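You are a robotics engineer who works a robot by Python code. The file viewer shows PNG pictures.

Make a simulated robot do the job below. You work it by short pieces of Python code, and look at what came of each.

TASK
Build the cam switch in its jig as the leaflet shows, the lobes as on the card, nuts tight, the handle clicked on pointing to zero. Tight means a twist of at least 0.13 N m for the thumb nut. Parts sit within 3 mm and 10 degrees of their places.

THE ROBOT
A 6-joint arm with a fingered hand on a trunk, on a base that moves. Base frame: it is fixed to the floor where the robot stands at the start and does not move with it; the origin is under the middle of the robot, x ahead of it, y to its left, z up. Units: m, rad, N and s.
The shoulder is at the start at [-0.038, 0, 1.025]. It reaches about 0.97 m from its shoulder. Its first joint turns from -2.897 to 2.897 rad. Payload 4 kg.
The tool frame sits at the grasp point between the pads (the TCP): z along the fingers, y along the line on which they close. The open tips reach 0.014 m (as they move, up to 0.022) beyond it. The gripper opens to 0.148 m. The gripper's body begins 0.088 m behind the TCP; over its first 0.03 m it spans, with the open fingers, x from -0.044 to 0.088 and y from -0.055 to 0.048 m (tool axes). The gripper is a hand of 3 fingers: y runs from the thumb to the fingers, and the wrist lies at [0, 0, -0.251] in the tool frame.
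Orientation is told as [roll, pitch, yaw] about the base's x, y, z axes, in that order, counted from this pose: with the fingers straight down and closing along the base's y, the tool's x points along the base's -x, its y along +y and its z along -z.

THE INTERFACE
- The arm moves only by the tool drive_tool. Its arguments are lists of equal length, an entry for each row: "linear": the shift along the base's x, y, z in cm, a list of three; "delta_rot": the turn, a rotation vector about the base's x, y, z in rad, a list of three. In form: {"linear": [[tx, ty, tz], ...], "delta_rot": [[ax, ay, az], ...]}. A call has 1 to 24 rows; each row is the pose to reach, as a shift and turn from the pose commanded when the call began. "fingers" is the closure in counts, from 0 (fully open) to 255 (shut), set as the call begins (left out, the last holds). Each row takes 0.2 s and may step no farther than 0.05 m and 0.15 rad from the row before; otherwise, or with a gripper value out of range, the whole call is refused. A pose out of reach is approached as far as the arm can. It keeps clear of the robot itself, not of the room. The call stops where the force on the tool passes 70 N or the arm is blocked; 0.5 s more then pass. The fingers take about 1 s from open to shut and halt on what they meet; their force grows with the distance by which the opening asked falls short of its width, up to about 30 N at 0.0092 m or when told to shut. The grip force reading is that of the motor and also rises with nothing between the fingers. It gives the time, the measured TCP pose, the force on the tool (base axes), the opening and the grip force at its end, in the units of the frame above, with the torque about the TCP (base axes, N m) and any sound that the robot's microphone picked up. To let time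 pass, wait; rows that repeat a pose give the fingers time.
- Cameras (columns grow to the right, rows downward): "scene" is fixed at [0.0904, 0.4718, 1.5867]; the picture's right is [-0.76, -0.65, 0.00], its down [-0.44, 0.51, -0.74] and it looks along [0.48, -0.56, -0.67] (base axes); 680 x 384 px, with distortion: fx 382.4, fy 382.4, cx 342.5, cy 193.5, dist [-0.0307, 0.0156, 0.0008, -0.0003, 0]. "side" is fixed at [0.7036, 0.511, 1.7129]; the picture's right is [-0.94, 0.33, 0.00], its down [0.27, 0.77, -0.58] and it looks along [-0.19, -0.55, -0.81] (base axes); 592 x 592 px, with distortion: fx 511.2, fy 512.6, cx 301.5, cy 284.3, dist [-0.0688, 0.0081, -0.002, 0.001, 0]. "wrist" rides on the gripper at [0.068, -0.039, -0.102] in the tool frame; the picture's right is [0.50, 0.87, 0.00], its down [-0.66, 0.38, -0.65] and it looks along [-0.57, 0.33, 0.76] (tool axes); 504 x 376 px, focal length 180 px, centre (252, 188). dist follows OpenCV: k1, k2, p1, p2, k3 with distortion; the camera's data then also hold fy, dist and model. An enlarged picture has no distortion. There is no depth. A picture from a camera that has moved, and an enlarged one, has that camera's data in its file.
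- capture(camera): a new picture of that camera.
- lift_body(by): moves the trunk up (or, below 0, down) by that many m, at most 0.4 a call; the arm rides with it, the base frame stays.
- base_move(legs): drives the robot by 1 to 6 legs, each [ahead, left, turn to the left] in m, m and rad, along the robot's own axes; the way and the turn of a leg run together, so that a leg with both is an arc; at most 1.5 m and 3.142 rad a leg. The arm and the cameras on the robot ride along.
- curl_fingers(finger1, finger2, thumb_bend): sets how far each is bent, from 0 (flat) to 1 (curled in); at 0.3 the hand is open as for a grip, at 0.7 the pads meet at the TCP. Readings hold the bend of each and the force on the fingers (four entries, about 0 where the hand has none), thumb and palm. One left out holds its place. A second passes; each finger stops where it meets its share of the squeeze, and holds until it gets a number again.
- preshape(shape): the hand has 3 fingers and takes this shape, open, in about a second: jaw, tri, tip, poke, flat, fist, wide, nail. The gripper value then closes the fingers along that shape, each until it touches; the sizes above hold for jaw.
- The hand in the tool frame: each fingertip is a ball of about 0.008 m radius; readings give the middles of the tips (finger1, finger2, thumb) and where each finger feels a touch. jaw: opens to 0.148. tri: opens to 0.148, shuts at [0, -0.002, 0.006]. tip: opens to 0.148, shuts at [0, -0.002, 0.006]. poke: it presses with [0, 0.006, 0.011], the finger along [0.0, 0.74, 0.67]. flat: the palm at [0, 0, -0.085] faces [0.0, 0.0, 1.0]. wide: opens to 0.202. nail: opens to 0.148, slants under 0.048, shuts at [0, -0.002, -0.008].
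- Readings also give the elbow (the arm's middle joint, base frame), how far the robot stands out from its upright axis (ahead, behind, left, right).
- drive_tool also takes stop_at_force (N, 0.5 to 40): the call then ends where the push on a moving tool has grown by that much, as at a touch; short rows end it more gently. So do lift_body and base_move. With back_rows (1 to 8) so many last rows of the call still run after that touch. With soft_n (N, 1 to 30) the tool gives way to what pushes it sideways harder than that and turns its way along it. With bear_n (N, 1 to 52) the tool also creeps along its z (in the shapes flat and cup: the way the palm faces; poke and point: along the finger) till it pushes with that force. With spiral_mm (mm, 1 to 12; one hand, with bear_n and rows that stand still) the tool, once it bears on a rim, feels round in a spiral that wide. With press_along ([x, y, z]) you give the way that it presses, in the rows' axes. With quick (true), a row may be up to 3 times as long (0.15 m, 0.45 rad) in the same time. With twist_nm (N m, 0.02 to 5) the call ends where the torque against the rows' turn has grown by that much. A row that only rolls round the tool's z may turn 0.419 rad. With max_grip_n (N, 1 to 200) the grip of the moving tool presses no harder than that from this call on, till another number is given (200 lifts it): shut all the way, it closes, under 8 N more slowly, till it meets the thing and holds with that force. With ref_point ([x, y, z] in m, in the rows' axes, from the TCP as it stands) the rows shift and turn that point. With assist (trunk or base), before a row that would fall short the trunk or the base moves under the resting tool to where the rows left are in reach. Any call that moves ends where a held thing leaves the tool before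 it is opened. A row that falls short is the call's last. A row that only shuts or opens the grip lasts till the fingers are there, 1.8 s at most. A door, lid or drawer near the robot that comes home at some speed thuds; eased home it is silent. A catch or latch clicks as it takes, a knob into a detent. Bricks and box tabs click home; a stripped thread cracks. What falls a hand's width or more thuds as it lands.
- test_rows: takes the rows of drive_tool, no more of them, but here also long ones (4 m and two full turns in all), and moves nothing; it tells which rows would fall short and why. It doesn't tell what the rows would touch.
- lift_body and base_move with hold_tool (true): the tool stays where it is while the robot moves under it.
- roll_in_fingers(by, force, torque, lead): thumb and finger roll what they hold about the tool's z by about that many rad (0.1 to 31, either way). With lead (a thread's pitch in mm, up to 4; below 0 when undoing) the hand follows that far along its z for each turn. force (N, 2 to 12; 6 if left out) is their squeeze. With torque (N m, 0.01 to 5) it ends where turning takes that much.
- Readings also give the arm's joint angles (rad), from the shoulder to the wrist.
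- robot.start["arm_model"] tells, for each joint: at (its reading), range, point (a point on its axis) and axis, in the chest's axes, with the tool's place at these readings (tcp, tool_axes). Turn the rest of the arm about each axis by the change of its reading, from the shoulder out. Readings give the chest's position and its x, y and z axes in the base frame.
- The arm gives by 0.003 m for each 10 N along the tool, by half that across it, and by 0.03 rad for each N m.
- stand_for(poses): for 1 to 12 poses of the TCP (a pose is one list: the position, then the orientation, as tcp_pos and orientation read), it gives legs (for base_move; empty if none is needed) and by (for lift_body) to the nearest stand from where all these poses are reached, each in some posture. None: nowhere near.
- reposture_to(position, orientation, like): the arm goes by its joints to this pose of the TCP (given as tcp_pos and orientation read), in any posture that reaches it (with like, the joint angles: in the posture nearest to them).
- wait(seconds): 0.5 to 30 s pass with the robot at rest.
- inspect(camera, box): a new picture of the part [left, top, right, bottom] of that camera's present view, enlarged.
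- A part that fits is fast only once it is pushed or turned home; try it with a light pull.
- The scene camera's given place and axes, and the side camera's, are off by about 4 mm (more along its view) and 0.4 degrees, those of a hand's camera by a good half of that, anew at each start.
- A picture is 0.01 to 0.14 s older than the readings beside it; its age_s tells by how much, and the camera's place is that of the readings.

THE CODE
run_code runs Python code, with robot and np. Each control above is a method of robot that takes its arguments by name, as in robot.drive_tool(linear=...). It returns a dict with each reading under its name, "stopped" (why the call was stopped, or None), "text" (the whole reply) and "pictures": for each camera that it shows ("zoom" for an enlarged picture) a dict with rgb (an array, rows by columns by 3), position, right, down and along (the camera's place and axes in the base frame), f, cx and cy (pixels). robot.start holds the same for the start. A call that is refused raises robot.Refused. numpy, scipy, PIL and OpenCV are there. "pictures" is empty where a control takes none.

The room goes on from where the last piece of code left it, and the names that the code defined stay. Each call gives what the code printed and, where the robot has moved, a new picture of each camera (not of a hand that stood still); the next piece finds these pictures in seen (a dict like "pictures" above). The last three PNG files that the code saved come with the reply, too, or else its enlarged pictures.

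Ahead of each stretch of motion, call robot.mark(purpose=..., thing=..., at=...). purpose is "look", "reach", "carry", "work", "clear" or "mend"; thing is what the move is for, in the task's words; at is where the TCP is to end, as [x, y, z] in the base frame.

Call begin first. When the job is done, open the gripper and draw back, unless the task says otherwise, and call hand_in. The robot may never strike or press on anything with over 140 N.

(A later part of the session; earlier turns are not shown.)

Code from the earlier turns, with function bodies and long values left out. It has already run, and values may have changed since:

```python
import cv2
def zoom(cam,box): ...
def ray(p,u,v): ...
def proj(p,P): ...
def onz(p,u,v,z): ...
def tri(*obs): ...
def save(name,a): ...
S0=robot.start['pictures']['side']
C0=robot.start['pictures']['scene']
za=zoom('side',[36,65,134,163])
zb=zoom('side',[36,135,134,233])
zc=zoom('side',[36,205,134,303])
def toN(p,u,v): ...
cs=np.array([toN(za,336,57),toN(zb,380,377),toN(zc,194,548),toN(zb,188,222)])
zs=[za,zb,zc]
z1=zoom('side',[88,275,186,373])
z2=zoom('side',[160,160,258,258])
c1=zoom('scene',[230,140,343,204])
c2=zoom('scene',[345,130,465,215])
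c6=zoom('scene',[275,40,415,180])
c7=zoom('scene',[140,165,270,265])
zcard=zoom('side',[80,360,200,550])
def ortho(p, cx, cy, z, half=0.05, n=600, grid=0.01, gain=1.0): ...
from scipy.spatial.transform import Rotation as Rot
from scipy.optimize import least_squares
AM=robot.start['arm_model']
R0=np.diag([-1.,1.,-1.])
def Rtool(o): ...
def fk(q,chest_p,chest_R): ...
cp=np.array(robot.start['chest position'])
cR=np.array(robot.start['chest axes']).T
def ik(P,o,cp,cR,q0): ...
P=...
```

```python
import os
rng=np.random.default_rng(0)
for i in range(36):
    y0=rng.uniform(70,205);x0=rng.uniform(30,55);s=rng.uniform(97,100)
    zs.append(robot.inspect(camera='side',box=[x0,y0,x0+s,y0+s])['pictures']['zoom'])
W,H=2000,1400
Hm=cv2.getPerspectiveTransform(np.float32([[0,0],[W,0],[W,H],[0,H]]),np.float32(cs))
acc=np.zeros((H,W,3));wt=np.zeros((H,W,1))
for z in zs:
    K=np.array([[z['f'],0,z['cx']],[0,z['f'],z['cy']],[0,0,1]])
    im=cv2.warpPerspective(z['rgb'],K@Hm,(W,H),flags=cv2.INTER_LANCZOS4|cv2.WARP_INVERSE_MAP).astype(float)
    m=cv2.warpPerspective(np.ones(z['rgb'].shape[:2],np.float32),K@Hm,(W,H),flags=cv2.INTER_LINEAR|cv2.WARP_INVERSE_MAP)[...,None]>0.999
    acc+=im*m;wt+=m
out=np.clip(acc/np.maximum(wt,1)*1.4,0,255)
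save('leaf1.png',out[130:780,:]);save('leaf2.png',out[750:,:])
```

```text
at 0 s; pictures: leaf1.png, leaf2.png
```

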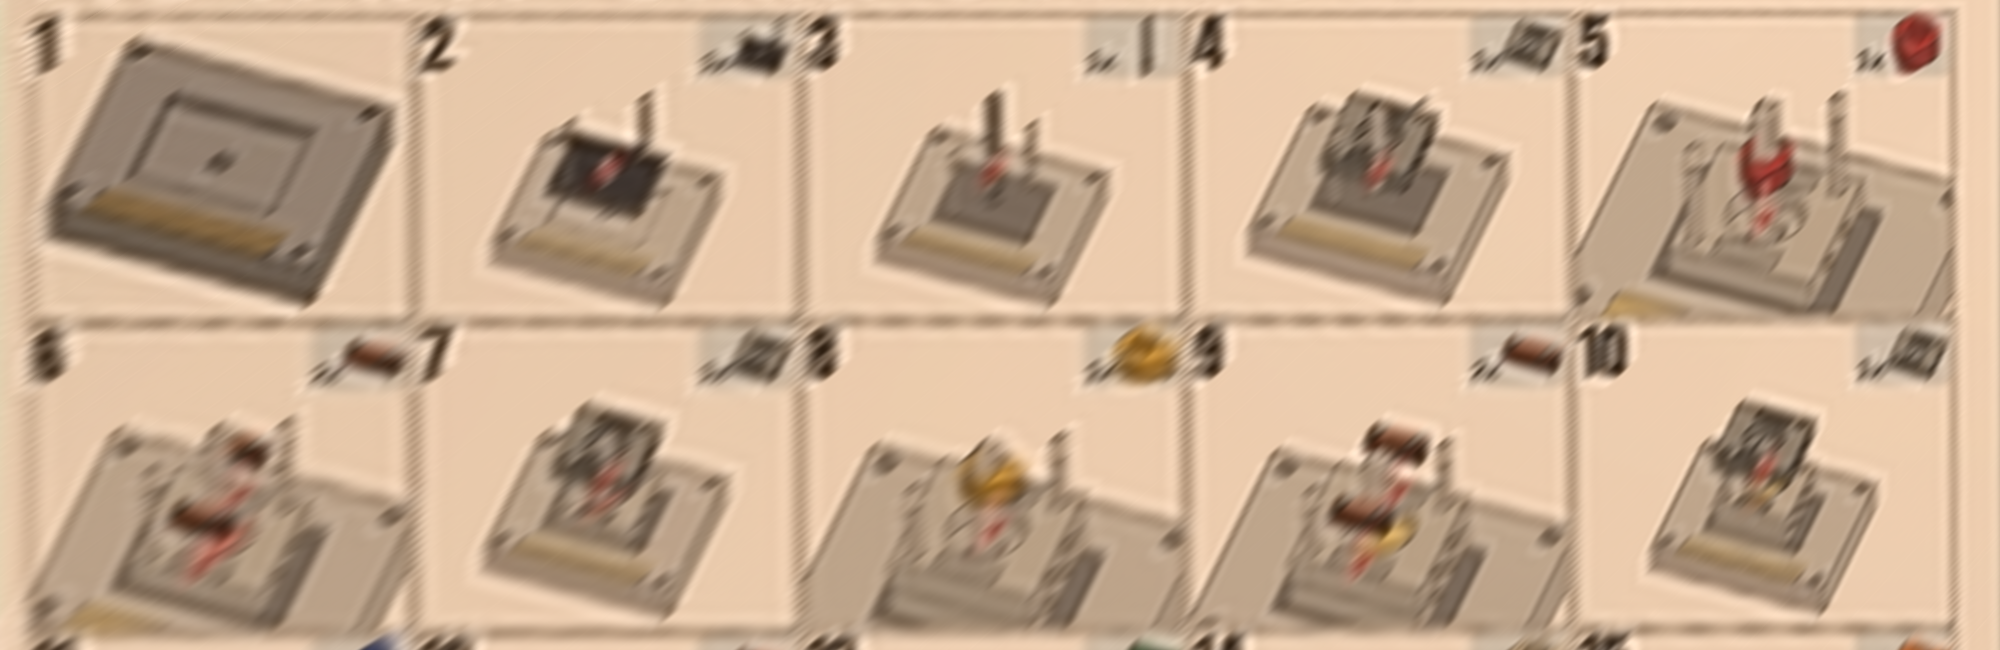

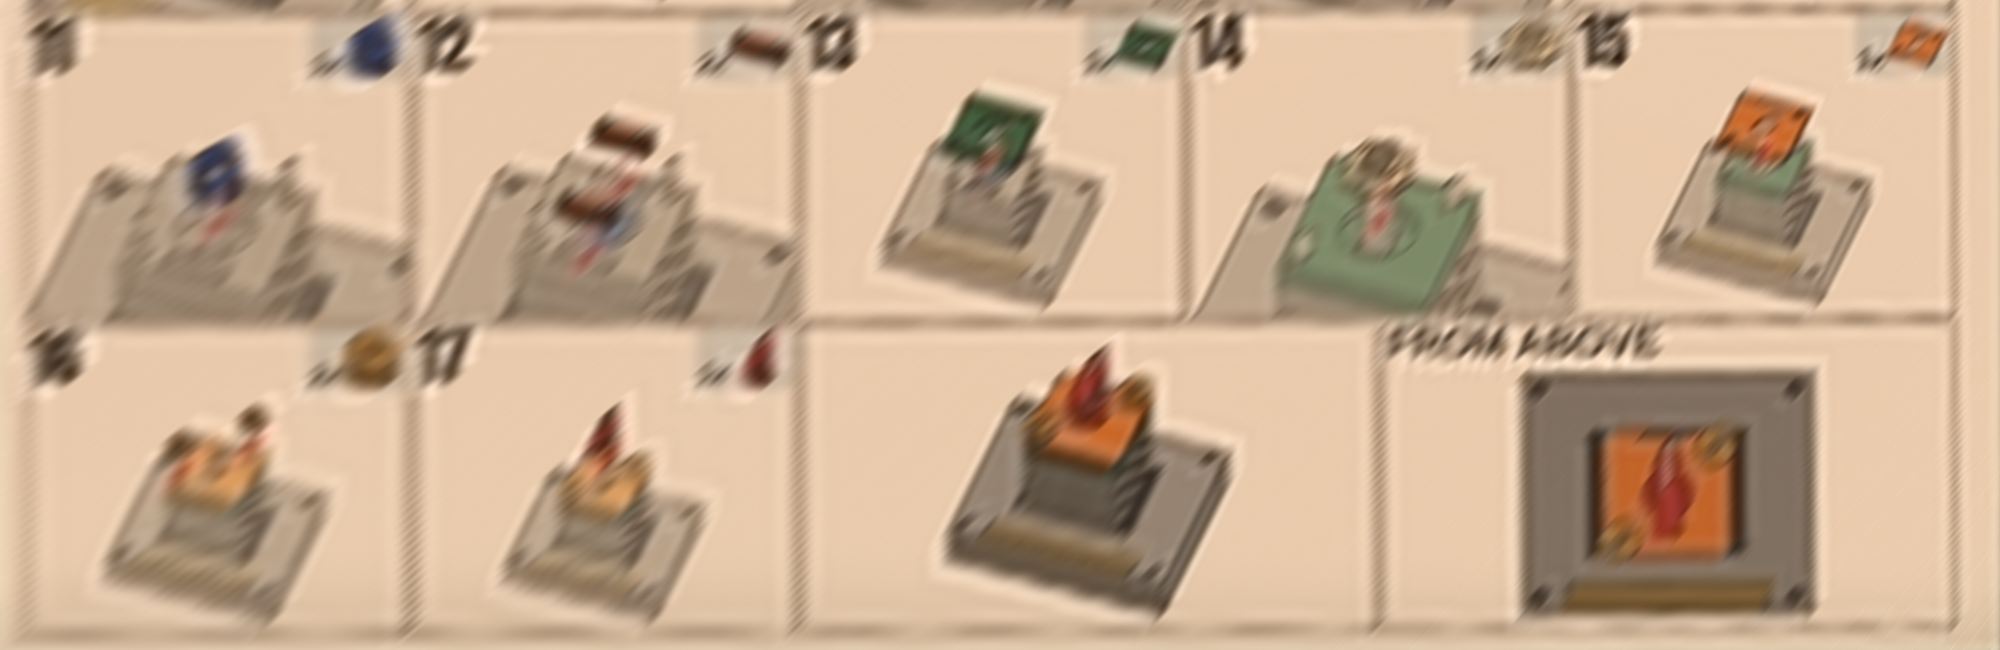

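```python
def ony(p,u,v,y):
    o,d=ray(p,u,v);return o+d*(y-o[1])/d[1]
for n,(u,v,y) in {'pelvisL':(483,262,0),'pelvisC':(548,265,0),'shoulder':(583,15,0.07),'j1':(565,205,0.06),'kneeL':(447,400,0.12),'kneeR':(415,335,-0.1),'ring':(500,275,0.03)}.items():
    print(n,ony(S0,u,v,y).round(3))
b1=zoom('side',[390,150,592,450])
print(onz(C0,420,320,0.15),onz(C0,420,320,0.2),onz(C0,470,264,0.15),onz(C0,463,284,0.0))
```

```text
pelvisL [0.11  0.    0.853]
pelvisC [-0.108  0.     0.751]
shoulder [0.207 0.07  1.434]
j1 [0.043 0.06  1.062]
kneeL [0.145 0.12  0.405]
kneeR [ 0.131 -0.1    0.392]
ring [0.077 0.03  0.83 ]
[ 0.3761929 -0.3446226  0.15     ] [ 0.36624674 -0.31620948  0.2       ] [ 0.35332502 -0.73894099  0.15      ] [ 0.35011421 -0.73184789  0.        ]
at 0 s; pictures: 074_zoom.png
```

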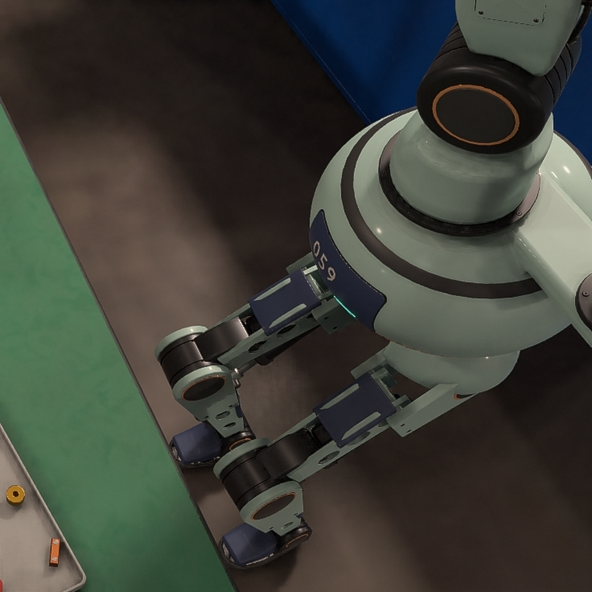

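```python
robot.mark(purpose='reach',thing='base plate',at=[0.635,-0.428,0.86])
r=robot.lift_body(by=0.1);print(r['text'])
```

```text
clock: 1.8
tcp_pos: [0.2637, -0.327, 1.2221]
orientation: [0.0, 0.001, -0.002]
contact_force: [0.3, -0.1, -1.0]
moment: [0.01, -0.04, -0.04]
grip_width: 0.1479
grip_force: 0.0
shape: jaw
bend: [0.3, 0.3, 0.3]
finger forces: [0.0, 0.1, 0.1, 0.1, 0.0, 0.0]
fingertips: [[0.0714, 0.0407, 0.0057], [-0.0709, 0.0416, 0.0065], [0.0, -0.0818, 0.0062]]
joint angles: [0.935, 0.059, 0.0, 1.588, 0.108, 1.417, -2.519]
elbow: [0.0601, -0.0485, 1.488]
trunk travel left (down, up): [-0.275, 0.042]
robot x, y, heading: [-0.0034, 0.0004, 0.0]
stands out: [0.347, 0.279, 0.36, 0.419]
chest position: [-0.056, -0.0008, 1.1297]
chest axes: [[0.9913, 0.0, -0.1318], [0.0, 1.0, 0.0], [0.1318, 0.0, 0.9913]]
at 2 s; pictures: scene, wrist, side
```

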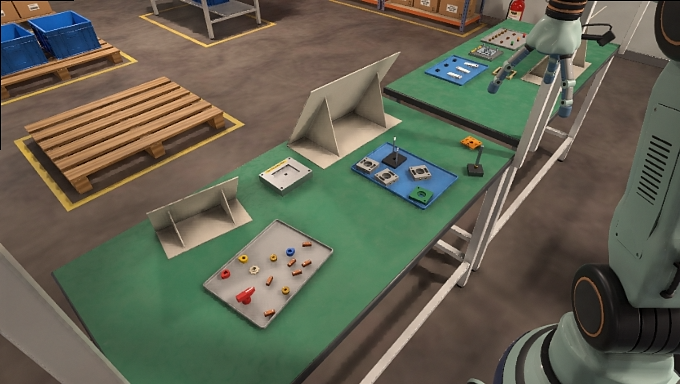

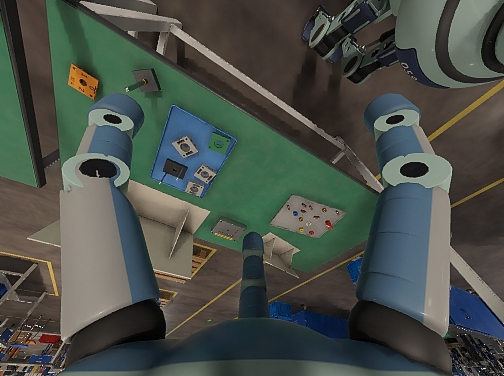

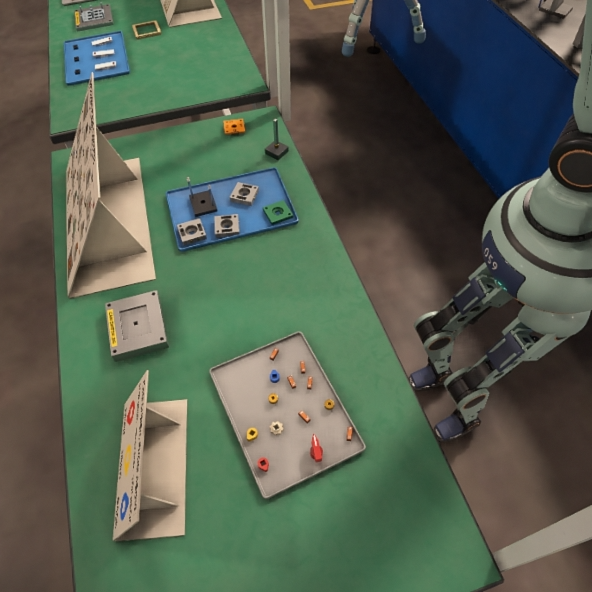

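```python
def zoom_at(cam,P,mag=6.0,base=None):
    if cam=='wrist':
        p=base if base is not None else robot.capture(camera='wrist')['pictures']['wrist']
    else: p={'side':S0,'scene':C0}[cam]
    h,w=p['rgb'].shape[:2]
    u,v=proj(p,P)[0];bw,bh=w/mag,h/mag
    x0=min(max(u-bw/2,0),w-bw);y0=min(max(v-bh/2,0),h-bh)
    return robot.inspect(camera=cam,box=[float(x0),float(y0),float(x0+bw),float(y0+bh)])['pictures']['zoom']
guess={'jig':[0.848,-0.126,0.811],'base':[0.635,-0.428,0.81],'deckA':[0.683,-0.347,0.803],'deckB':[0.598,-0.337,0.803],'deckC':[0.53,-0.43,0.803],
'green':onz(S0,278,211,0.799),'dial':[0.484,-0.695,0.8],'shaft':[0.401,-0.557,0.85],
'red':[0.68,0.236,0.8],'yellow':[0.684,0.174,0.8],'blue':[0.609,0.079,0.8],'star':[0.635,0.179,0.8],'handle':[0.58,0.238,0.81],
'nut1':onz(S0,273,398,0.8),'nut2':onz(S0,329,404,0.8),
'br1':onz(S0,274,354,0.797),'br2':onz(S0,303,367,0.797),'br3':onz(S0,292,382,0.797),'br4':onz(S0,310,383,0.797),'br5':onz(S0,304,417,0.797),'br6':onz(S0,349,433,0.797)}
REF={k:{c:zoom_at(c,np.array(v)) for c in ('side','scene')} for k,v in guess.items()}
print({k:np.round(v,3).tolist() for k,v in guess.items()})
r=robot.base_move(legs=[[0.228,-0.13,0.0]]);print(r['text'])
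```

```text
{'jig': [0.848, -0.126, 0.811], 'base': [0.635, -0.428, 0.81], 'deckA': [0.683, -0.347, 0.803], 'deckB': [0.598, -0.337, 0.803], 'deckC': [0.53, -0.43, 0.803], 'green': [0.467, -0.339, 0.799], 'dial': [0.484, -0.695, 0.8], 'shaft': [0.401, -0.557, 0.85], 'red': [0.68, 0.236, 0.8], 'yellow': [0.684, 0.174, 0.8], 'blue': [0.609, 0.079, 0.8], 'star': [0.635, 0.179, 0.8], 'handle': [0.58, 0.238, 0.81], 'nut1': [0.625, 0.123, 0.8], 'nut2': [0.529, 0.17, 0.8], 'br1': [0.595, 0.032, 0.797], 'br2': [0.549, 0.079, 0.797], 'br3': [0.58, 0.102, 0.797], 'br4': [0.548, 0.116, 0.797], 'br5': [0.582, 0.177, 0.797], 'br6': [0.514, 0.234, 0.797]}
clock: 4.0
tcp_pos: [0.4943, -0.4568, 1.2215]
orientation: [0.001, 0.0, 0.003]
contact_force: [0.6, -0.1, -1.4]
moment: [0.0, -0.01, 0.01]
grip_width: 0.1479
grip_force: 0.1
shape: jaw
bend: [0.3, 0.3, 0.3]
finger forces: [0.1, 0.1, 0.0, 0.0, 0.0, 0.0]
fingertips: [[0.0714, 0.0407, 0.0057], [-0.0709, 0.0416, 0.0065], [0.0, -0.0818, 0.0062]]
joint angles: [0.937, 0.059, 0.0, 1.587, 0.108, 1.419, -2.52]
elbow: [0.2872, -0.1764, 1.4866]
trunk travel left (down, up): [-0.274, 0.042]
robot x, y, heading: [0.2274, -0.1298, 0.005]
stands out: [0.349, 0.278, 0.36, 0.419]
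chest position: [0.1727, -0.1304, 1.1289]
chest axes: [[0.9911, 0.0034, -0.1334], [-0.0034, 1.0, 0.0003], [0.1334, 0.0001, 0.9911]]
at 4 s; pictures: scene, wrist, side, 116_zoom.png, 117_zoom.png, 118_zoom.png
```

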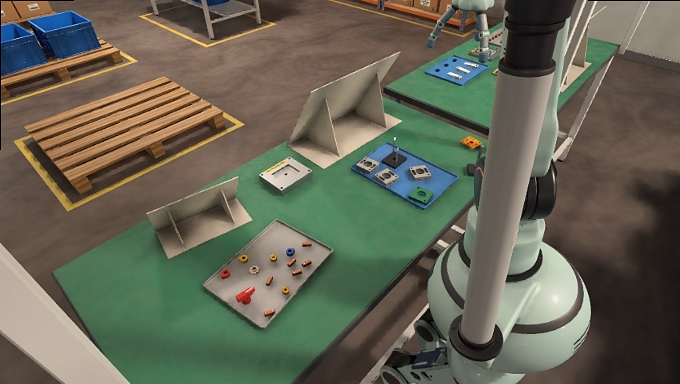

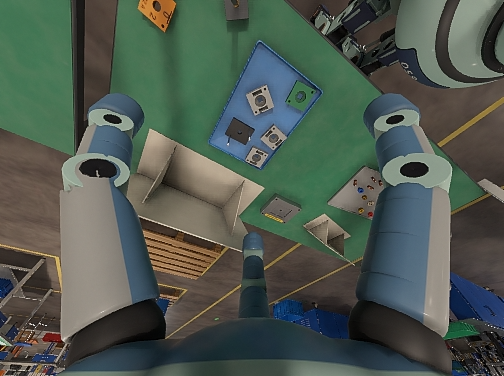

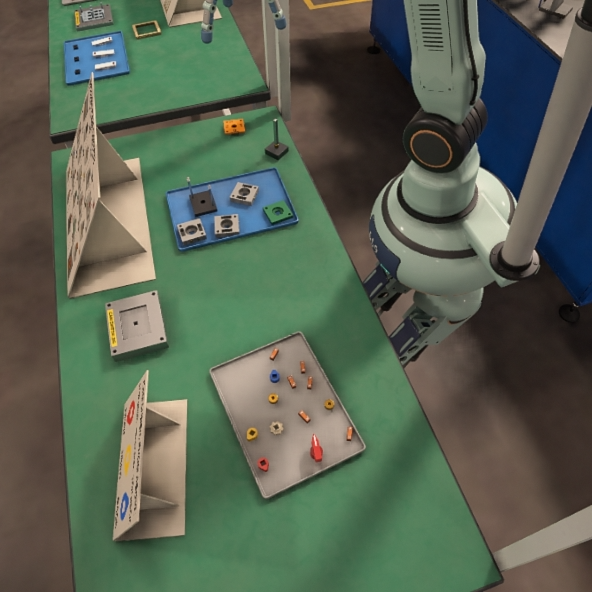

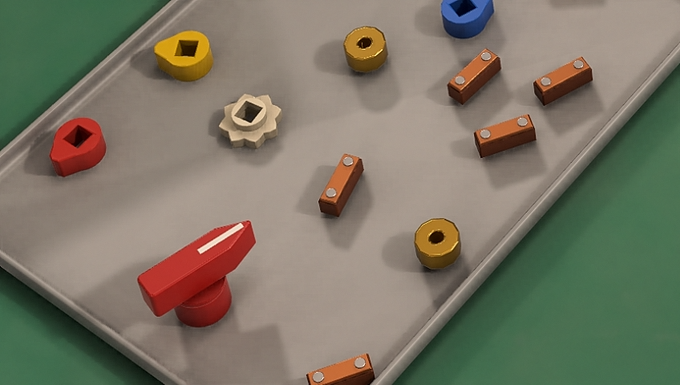

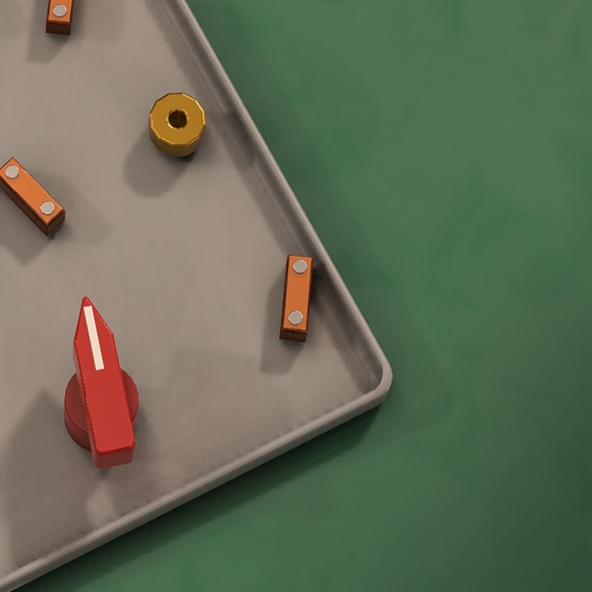

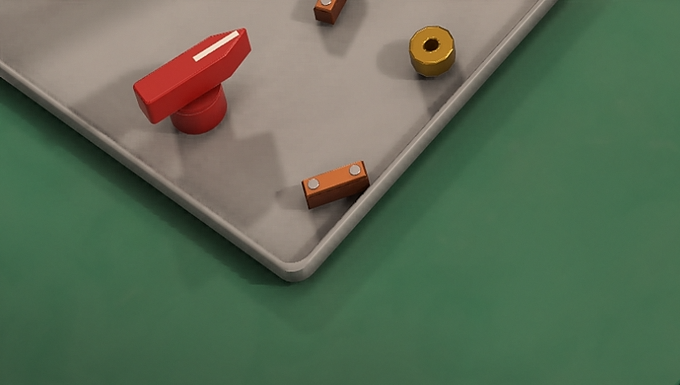

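```python
from scipy.ndimage import map_coordinates, gaussian_filter
CAL={'side':np.zeros(6),'scene':np.zeros(6),'wrist':np.zeros(6)}
def cam_of(p):
    if np.allclose(p['position'],S0['position']): return 'side'
    if np.allclose(p['position'],C0['position']): return 'scene'
    return 'wrist'
def corr(p,d=None,e=None):
    if d is None: d=CAL[cam_of(p)]
    R=np.stack([p['right'],p['down'],p['along']],1);U,_,Vt=np.linalg.svd(R);R=U@Vt
    pos=p['position']+R@d[:3];R=R@Rot.from_rotvec(d[3:]).as_matrix()
    if e is not None:
        pos=pos+e[:3];R=Rot.from_rotvec(e[3:]).as_matrix()@R
    q=dict(p);q.update(position=pos,right=R[:,0],down=R[:,1],along=R[:,2]);return q
def s_line(a,b,n,m=0.12):
    a=np.array(a,float);b=np.array(b,float);t=np.linspace(m,1-m,n)[:,None]
    return np.hstack([a+(b-a)*t,np.tile((b-a)/np.linalg.norm(b-a),(n,1))])
def s_rect(cx,cy,lx,ly,z,n=12,m=0.12):
    c=[[cx+lx/2,cy+ly/2,z],[cx-lx/2,cy+ly/2,z],[cx-lx/2,cy-ly/2,z],[cx+lx/2,cy-ly/2,z]]
    return np.vstack([s_line(c[i],c[(i+1)%4],n,m) for i in range(4)])
def s_circ(cx,cy,r,z,n=24,a0=0,a1=2*np.pi):
    a=a0+(a1-a0)*(np.arange(n)+.5)/n
    return np.stack([cx+r*np.cos(a),cy+r*np.sin(a),z+0*a,-np.sin(a),np.cos(a),0*a],1)
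D=dict(jx=.112,jy=.132,px=.058,py=.072,pd=.006,jh=.009,bx=.056,by=.070,bh=.0064,w=.056,cr=.015,ho=.0215,hr=.003,so=.0215,sx=.009,sy=.0255,gr=.0145,dr=.008,
       brl=.024,brw=.008,bro=.0078,brr=.0023,sq=.0088,camr=.009,nr=.009,nh=.0028)
def m_jig(D): return np.vstack([s_rect(0,0,D['jx'],D['jy'],0,20),s_rect(0,0,D['px'],D['py'],0,14),s_rect(0,0,D['jh'],D['jh'],-D['pd'],5,.2)])
def m_base(D): return np.vstack([s_rect(0,0,D['bx'],D['by'],0,16),s_circ(0,0,D['bh'],0,20)])
def holes(D): return np.vstack([s_circ(D['ho'],-D['ho'],D['hr'],0,12),s_circ(-D['ho'],D['ho'],D['hr'],0,12)])
def m_deck(D): return np.vstack([s_rect(0,0,D['w'],D['w'],0,16),s_circ(0,0,D['cr'],0,32),holes(D),s_rect(D['so'],0,D['sx'],D['sy'],0,6,.2),s_rect(-D['so'],0,D['sx'],D['sy'],0,6,.2)])
def m_green(D): return np.vstack([s_rect(0,0,D['w'],D['w'],0,16),s_circ(0,0,D['gr'],0,32),holes(D)])
def m_dial(D): return np.vstack([s_rect(0,0,D['w'],D['w'],0,16),s_circ(0,0,D['dr'],0,24),holes(D)])
def place(S,pose):
    R=Rot.from_euler('z',pose[3]).as_matrix()
    if len(pose)>4: R=Rot.from_rotvec([pose[4],pose[5],0]).as_matrix()@R
    return np.hstack([S[:,:3]@R.T+pose[:3],S[:,3:]@R.T])
def prep(p):
    if '_f' not in p: p['_f']=np.stack([gaussian_filter(np.sqrt(p['rgb'][...,c].astype(np.float32)+8)*16,0.8) for c in range(3)],0)
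    return p['_f']
def edges(p,pc,S,srch,thr=2.0):
    F=prep(p);h,w=F.shape[1:]
    uv=proj(pc,S[:,:3]);t=proj(pc,S[:,:3]+1e-4*S[:,3:])-uv;t/=np.linalg.norm(t,axis=1)[:,None]+1e-12
    n=np.stack([-t[:,1],t[:,0]],1);s=np.arange(-srch-1,srch+1.01,0.5)
    pr=0
    for k in (-1.5,0,1.5):
        Q=uv[:,None]+n[:,None]*s[None,:,None]+k*t[:,None]
        pr=pr+np.stack([map_coordinates(F[c],[Q[...,1]-.5,Q[...,0]-.5],order=1,mode='nearest') for c in range(3)],-1)/3
    g=np.linalg.norm(pr[:,2:]-pr[:,:-2],axis=-1);s=s[1:-1]
    pk=np.zeros_like(g);pk[:,1:-1]=np.where((g[:,1:-1]>=g[:,:-2])&(g[:,1:-1]>=g[:,2:]),g[:,1:-1],0)
    sc=np.sqrt(pk)*np.exp(-.5*(s/(0.8*srch))**2);i=np.clip(sc.argmax(1),1,len(s)-2);j=np.arange(len(i))
    a,b,c=g[j,i-1],g[j,i],g[j,i+1];off=s[i]+0.5*np.clip(0.5*(a-c)/(a-2*b+c-1e-9),-1,1)
    ok=(pk[j,i]>thr)&(uv[:,0]>3)&(uv[:,0]<w-3)&(uv[:,1]>3)&(uv[:,1]<h-3)&((S[:,:3]-pc['position'])@pc['along']>0.01)
    return uv+n*off[:,None],n,ok
def fit(model,pose,views,free=(0,1,2,3),sched=(12,6,3,2),dims=(),prior=None,verbose=True,mm=False):
    pose=np.array(pose,float);free=list(free);DD=dict(D);pcs=[corr(p) for p in views];p0=pose.copy()
    def unpack(x):
        ps=pose.copy();ps[free]=x[:len(free)];d=dict(DD);d.update(zip(dims,x[len(free):]));return ps,d
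    x=np.r_[pose[free],[DD[k] for k in dims]]
    for sr in sched:
        ps,d=unpack(x);S=place(model(d),ps)
        srs=[max(1.5,sr*1e-3*pc['f']/np.linalg.norm(ps[:3]-pc['position'])) if mm else sr for pc in pcs]
        E=[edges(p,pc,S,s_) for p,pc,s_ in zip(views,pcs,srs)]
        def f(x):
            ps,d=unpack(x);S=place(model(d),ps)
            r=[(((proj(pc,S[:,:3])-e)*n).sum(1)/max(0.4,s_/6))[ok] for pc,(e,n,ok),s_ in zip(pcs,E,srs)]
            if prior is not None: r.append((ps-p0)[free]/np.array(prior)[free])
            return np.concatenate(r)
        s=least_squares(f,x,loss='cauchy',x_scale=1e-3);x=s.x
    ps,d=unpack(x)
    if verbose: print('pose',ps[:3].round(4),'yaw',np.degrees(ps[3:]).round(2),'n',len(s.fun),'inl',(abs(s.fun)<2).mean().round(2),'med',np.median(abs(s.fun)).round(2),{k:round(d[k],5) for k in dims})
    return (ps,d) if dims else ps
def overlay(p,items,up=1,gain=1.0,crop=None):
    im=np.clip(p['rgb']*float(gain),0,255).astype(np.uint8)
    if up!=1: im=cv2.resize(im,None,fx=up,fy=up,interpolation=cv2.INTER_CUBIC)
    pc=corr(p);allp=[]
    for S in items:
        uv=proj(pc,S[:,:3])*up;allp.append(uv)
        for u,v in uv:
            if abs(u)<1e4 and abs(v)<1e4: cv2.circle(im,(int((u-.5)*16),int((v-.5)*16)),16,(255,0,255),-1,cv2.LINE_AA,4)
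    if crop:
        c=np.vstack(allp).mean(0).astype(int);im=np.pad(im,((crop,crop),(crop,crop),(0,0)))
        im=im[c[1]+crop//2:c[1]+crop//2+crop,c[0]+crop//2:c[0]+crop//2+crop]
    return im
def tile(ims,cols):
    h=max(i.shape[0] for i in ims);w=max(i.shape[1] for i in ims)
    ims=[np.pad(i,((0,h-i.shape[0]),(0,w-i.shape[1]),(0,0))) for i in ims]
    while len(ims)%cols: ims.append(np.zeros_like(ims[0]))
    return np.vstack([np.hstack(ims[i:i+cols]) for i in range(0,len(ims),cols)])
ims=[]
for k,z in {'deckC':.803,'green':.798,'dial':.799,'red':.8,'yellow':.8,'blue':.8,'star':.8,'handle':.822,'nut1':.803,'nut2':.803,'br1':.797,'br2':.797,'br3':.797,'br4':.797,'br5':.797,'br6':.797}.items():
    g=guess[k];hf=0.045 if k in('deckC','green','dial','handle') else 0.025
    im=ortho(REF[k]['side'],round(g[0],3),round(g[1],3),z,hf,360,gain=1.3);cv2.putText(im,k,(150,350),0,0.7,(255,255,255),2);ims.append(im)
save('a.png',tile(ims,4))
```

```text
at 4 s; pictures: a.png
```

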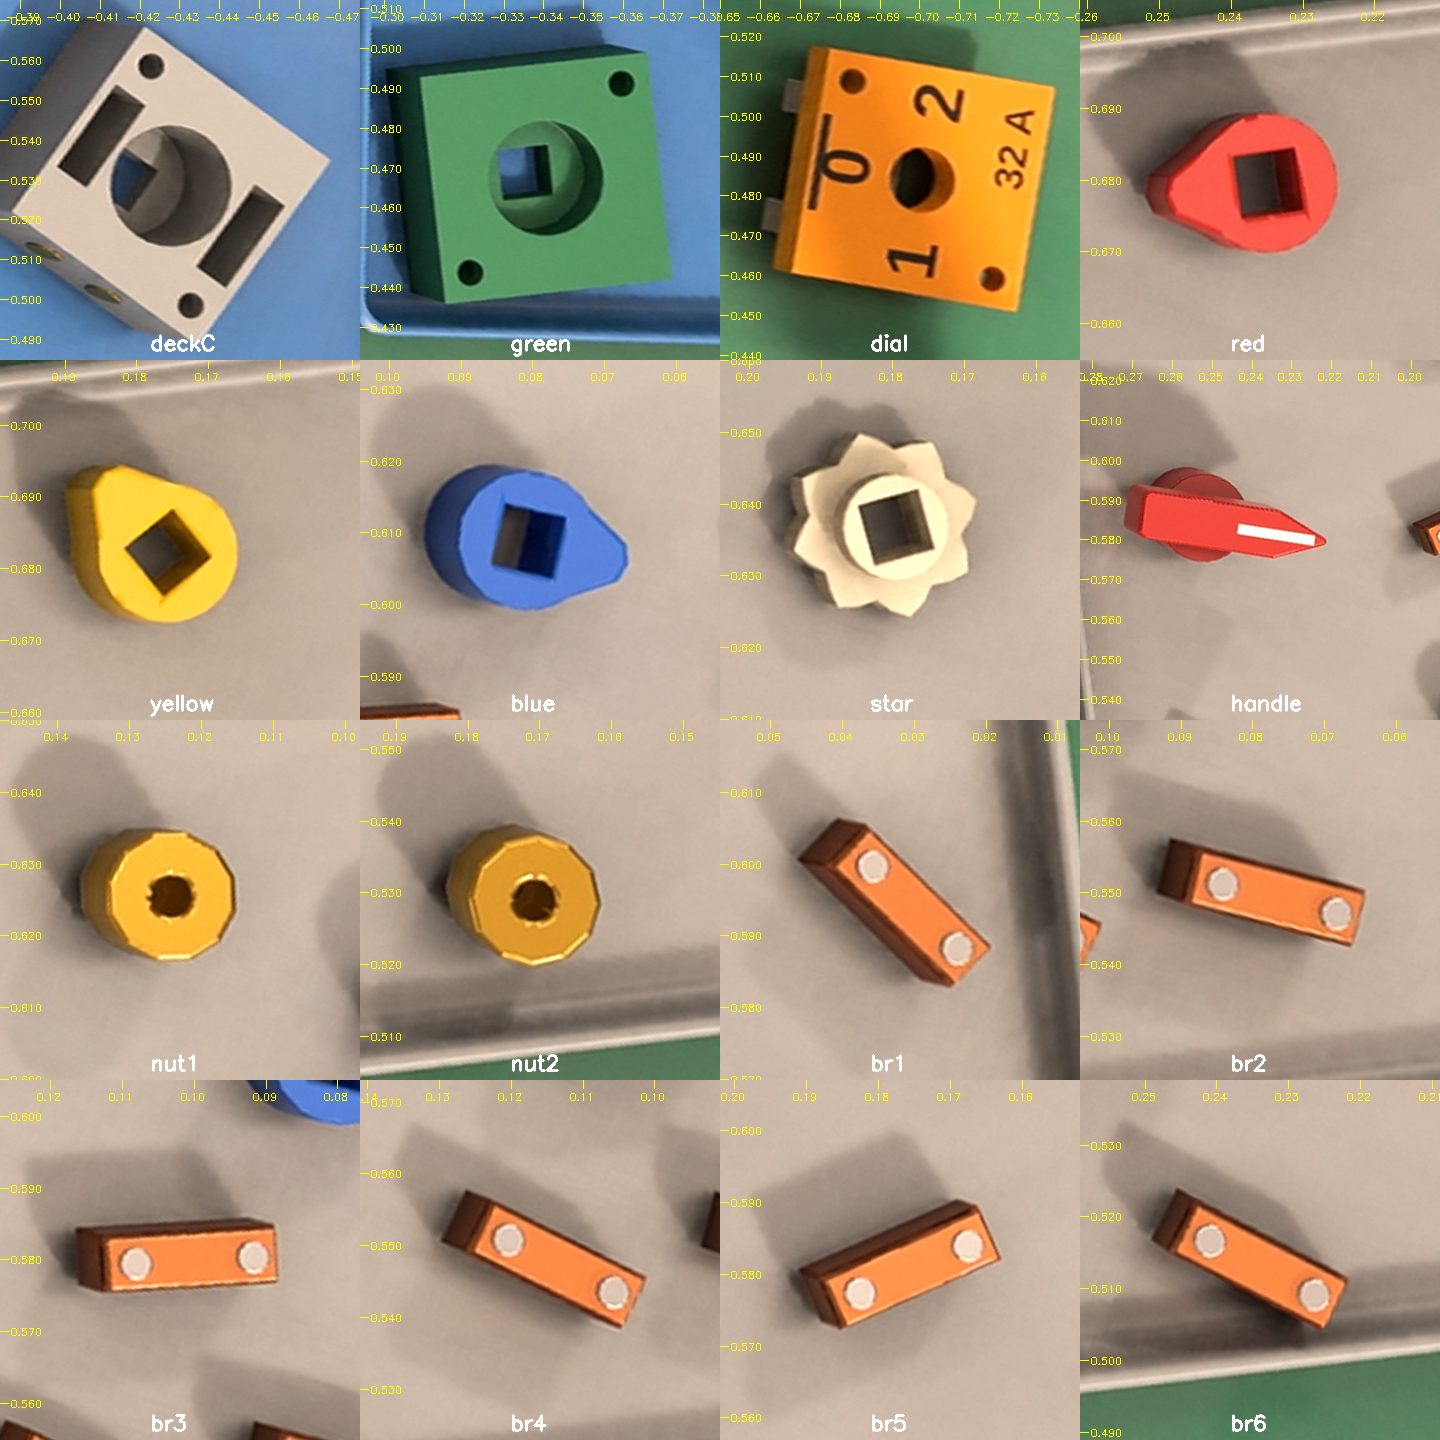

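```python
D.update(camr=.0098,str=.0072,nr=.0091,nh=.003,brw=.0078,bro=.0082)
def m_cam(D): return np.vstack([s_rect(0,0,D['sq'],D['sq'],0,8,.15),s_circ(0,0,D['camr'],0,24,np.radians(60),np.radians(300))])
def m_star(D): return np.vstack([s_rect(0,0,D['sq'],D['sq'],0,8,.15),s_circ(0,0,D['str'],0,24)])
def m_nut(D): return np.vstack([s_circ(0,0,D['nr'],0,36),s_circ(0,0,D['nh'],0,12)])
def m_br(D): return np.vstack([s_line([D['brw']/2,-.009,0],[D['brw']/2,.009,0],10,0),s_line([-D['brw']/2,-.009,0],[-D['brw']/2,.009,0],10,0),
   s_line([-.0025,D['brl']/2,0],[.0025,D['brl']/2,0],4,0),s_line([-.0025,-D['brl']/2,0],[.0025,-D['brl']/2,0],4,0),s_circ(0,D['bro'],D['brr'],.0004,12),s_circ(0,-D['bro'],D['brr'],.0004,12)])
rd=np.radians
MOD={'jig':m_jig,'base':m_base,'deckA':m_deck,'deckB':m_deck,'deckC':m_deck,'green':m_green,'dial':m_dial,'red':m_cam,'yellow':m_cam,'blue':m_cam,'star':m_star,'nut1':m_nut,'nut2':m_nut}
for i in range(1,7): MOD['br%d'%i]=m_br
PO={'jig':[.848,-.1273,.811,rd(-1.5)],'base':[.6355,-.4287,.803,rd(0)],'deckA':[.6825,-.3465,.803,rd(2.3)],'deckB':[.598,-.337,.803,rd(78)],'deckC':[.5285,-.4277,.803,rd(54)],
'green':[.4675,-.3413,.798,rd(6.5)],'dial':[.4842,-.7005,.799,rd(-100)],'red':[.6797,.2343,.8,rd(97)],'yellow':[.6822,.1757,.8,rd(43)],'blue':[.6085,.0795,.8,rd(-99)],'star':[.6368,.1795,.8,rd(16)],
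'nut1':[.6255,.1243,.803,0],'nut2':[.5287,.1705,.803,0],'br1':[.594,.0297,.797,rd(-44)],'br2':[.5492,.0762,.797,rd(-15)],'br3':[.5798,.0998,.797,rd(3)],'br4':[.5472,.113,.797,rd(-27)],'br5':[.5807,.175,.797,rd(24)],'br6':[.513,.2337,.797,rd(-28)]}
PO={k:np.array(v,float) for k,v in PO.items()}
for k in PO:
    print(k,end=' ');PO[k]=fit(MOD[k],PO[k],[REF[k]['side']],free=(0,1,3) if 'nut' not in k else (0,1),sched=(4,3,2))
# scene fits: offset found by coarse search
def coarse(model,pose,p,rng_mm=8,step=0.5):
    F=prep(p);G=np.sqrt(sum(np.gradient(F[c])[0]**2+np.gradient(F[c])[1]**2 for c in range(3)));G=np.sqrt(gaussian_filter(G,0.8))
    pc=corr(p);S=place(model(D),pose);best=(-1,None)
    g=np.arange(-rng_mm,rng_mm+1e-6,step)*1e-3
    for dx in g:
        for dy in g:
            uv=proj(pc,S[:,:3]+[dx,dy,0]);sc=map_coordinates(G,[uv[:,1]-.5,uv[:,0]-.5],order=1).mean()
            if sc>best[0]: best=(sc,(dx,dy))
    ps=np.array(pose,float);ps[:2]+=best[1];return ps
PS={}
for k in PO:
    ps=coarse(MOD[k],PO[k],REF[k]['scene']);print(k,end=' ');PS[k]=fit(MOD[k],ps,[REF[k]['scene']],free=(0,1,3) if 'nut' not in k else (0,1),sched=(3,2))
save('a.png',tile([overlay(REF[k]['scene'],[place(MOD[k](D),PS[k])],2,1.2,300) for k in PO if k!='jig'],6))
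save('b.png',tile([overlay(REF[k]['side'],[place(MOD[k](D),PO[k])],2,1.2,300) for k in PO if k!='jig'],6))
WV={k:[] for k in list(PO)+['shaft','handle']}
wb=robot.capture(camera='wrist')['pictures']['wrist']
for k in ['jig','base','deckA','deckB','deckC','green','dial']:
    WV[k].append(zoom_at('wrist',PO[k][:3],6,wb))
```

```text
jig pose [ 0.848  -0.1269  0.811 ] yaw [-1.44] n 156 inl 0.81 med 0.5 {}
base pose [ 0.6352 -0.4284  0.803 ] yaw [-1.02] n 80 inl 0.68 med 1.26 {}
deckA pose [ 0.6823 -0.3463  0.803 ] yaw [2.33] n 168 inl 0.62 med 0.57 {}
deckB pose [ 0.5978 -0.3366  0.803 ] yaw [78.17] n 165 inl 0.63 med 0.8 {}
deckC pose [ 0.5283 -0.4274  0.803 ] yaw [54.3] n 168 inl 0.62 med 0.52 {}
green pose [ 0.4673 -0.3401  0.798 ] yaw [6.34] n 120 inl 0.47 med 2.6 {}
dial pose [ 0.4838 -0.7003  0.799 ] yaw [-99.48] n 112 inl 0.51 med 2.0 {}
red pose [0.6794 0.235  0.8   ] yaw [98.25] n 56 inl 0.96 med 0.61 {}
yellow pose [0.6821 0.1759 0.8   ] yaw [38.71] n 56 inl 0.98 med 0.54 {}
blue pose [0.6087 0.0807 0.8   ] yaw [-103.03] n 56 inl 1.0 med 0.55 {}
star pose [0.6366 0.1798 0.8   ] yaw [15.47] n 56 inl 1.0 med 0.48 {}
nut1 pose [0.6252 0.1244 0.803 ] yaw [0.] n 46 inl 0.67 med 1.02 {}
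nut2 pose [0.5287 0.171  0.803 ] yaw [0.] n 48 inl 0.69 med 0.91 {}
br1 pose [0.5939 0.0299 0.797 ] yaw [-44.13] n 52 inl 0.56 med 0.95 {}
br2 pose [0.5494 0.0763 0.797 ] yaw [-14.23] n 50 inl 0.68 med 0.75 {}
br3 pose [0.5797 0.1001 0.797 ] yaw [3.53] n 52 inl 0.73 med 0.55 {}
br4 pose [0.5471 0.1131 0.797 ] yaw [-26.7] n 52 inl 0.75 med 0.92 {}
br5 pose [0.5805 0.175  0.797 ] yaw [24.02] n 50 inl 0.6 med 1.56 {}
br6 pose [0.5131 0.2335 0.797 ] yaw [-27.31] n 44 inl 0.8 med 0.5 {}
jig pose [ 0.8481 -0.1266  0.811 ] yaw [-1.81] n 147 inl 0.68 med 0.95 {}
base pose [ 0.6331 -0.4239  0.803 ] yaw [-0.4] n 79 inl 0.99 med 0.49 {}
deckA pose [ 0.6841 -0.3434  0.803 ] yaw [2.21] n 168 inl 0.98 med 0.85 {}
deckB pose [ 0.6006 -0.3337  0.803 ] yaw [77.96] n 168 inl 0.99 med 0.99 {}
deckC pose [ 0.5318 -0.4237  0.803 ] yaw [54.2] n 168 inl 0.96 med 0.92 {}
green pose [ 0.4714 -0.3372  0.798 ] yaw [6.2] n 120 inl 0.77 med 1.08 {}
dial pose [ 0.4841 -0.6922  0.799 ] yaw [-100.04] n 112 inl 0.92 med 0.71 {}
red pose [0.6834 0.2322 0.8   ] yaw [99.02] n 56 inl 0.96 med 0.61 {}
yellow pose [0.686  0.1735 0.8   ] yaw [38.62] n 56 inl 0.95 med 0.66 {}
blue pose [0.6128 0.0793 0.8   ] yaw [-102.62] n 56 inl 0.96 med 0.59 {}
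star pose [0.6395 0.1774 0.8   ] yaw [15.12] n 55 inl 0.93 med 0.59 {}
nut1 pose [0.6282 0.1224 0.803 ] yaw [0.] n 48 inl 0.88 med 0.46 {}
nut2 pose [0.5326 0.1689 0.803 ] yaw [0.] n 47 inl 0.87 med 0.58 {}
br1 pose [0.5998 0.0296 0.797 ] yaw [-44.32] n 52 inl 0.69 med 1.1 {}
br2 pose [0.5554 0.075  0.797 ] yaw [-14.52] n 52 inl 0.58 med 1.25 {}
br3 pose [0.5863 0.0982 0.797 ] yaw [2.99] n 52 inl 0.65 med 1.11 {}
br4 pose [0.5538 0.1113 0.797 ] yaw [-25.72] n 52 inl 0.63 med 1.61 {}
br5 pose [0.5875 0.173  0.797 ] yaw [23.86] n 52 inl 0.54 med 1.85 {}
br6 pose [0.5207 0.2313 0.797 ] yaw [-27.09] n 49 inl 0.47 med 2.27 {}
at 4 s; pictures: a.png, b.png
```

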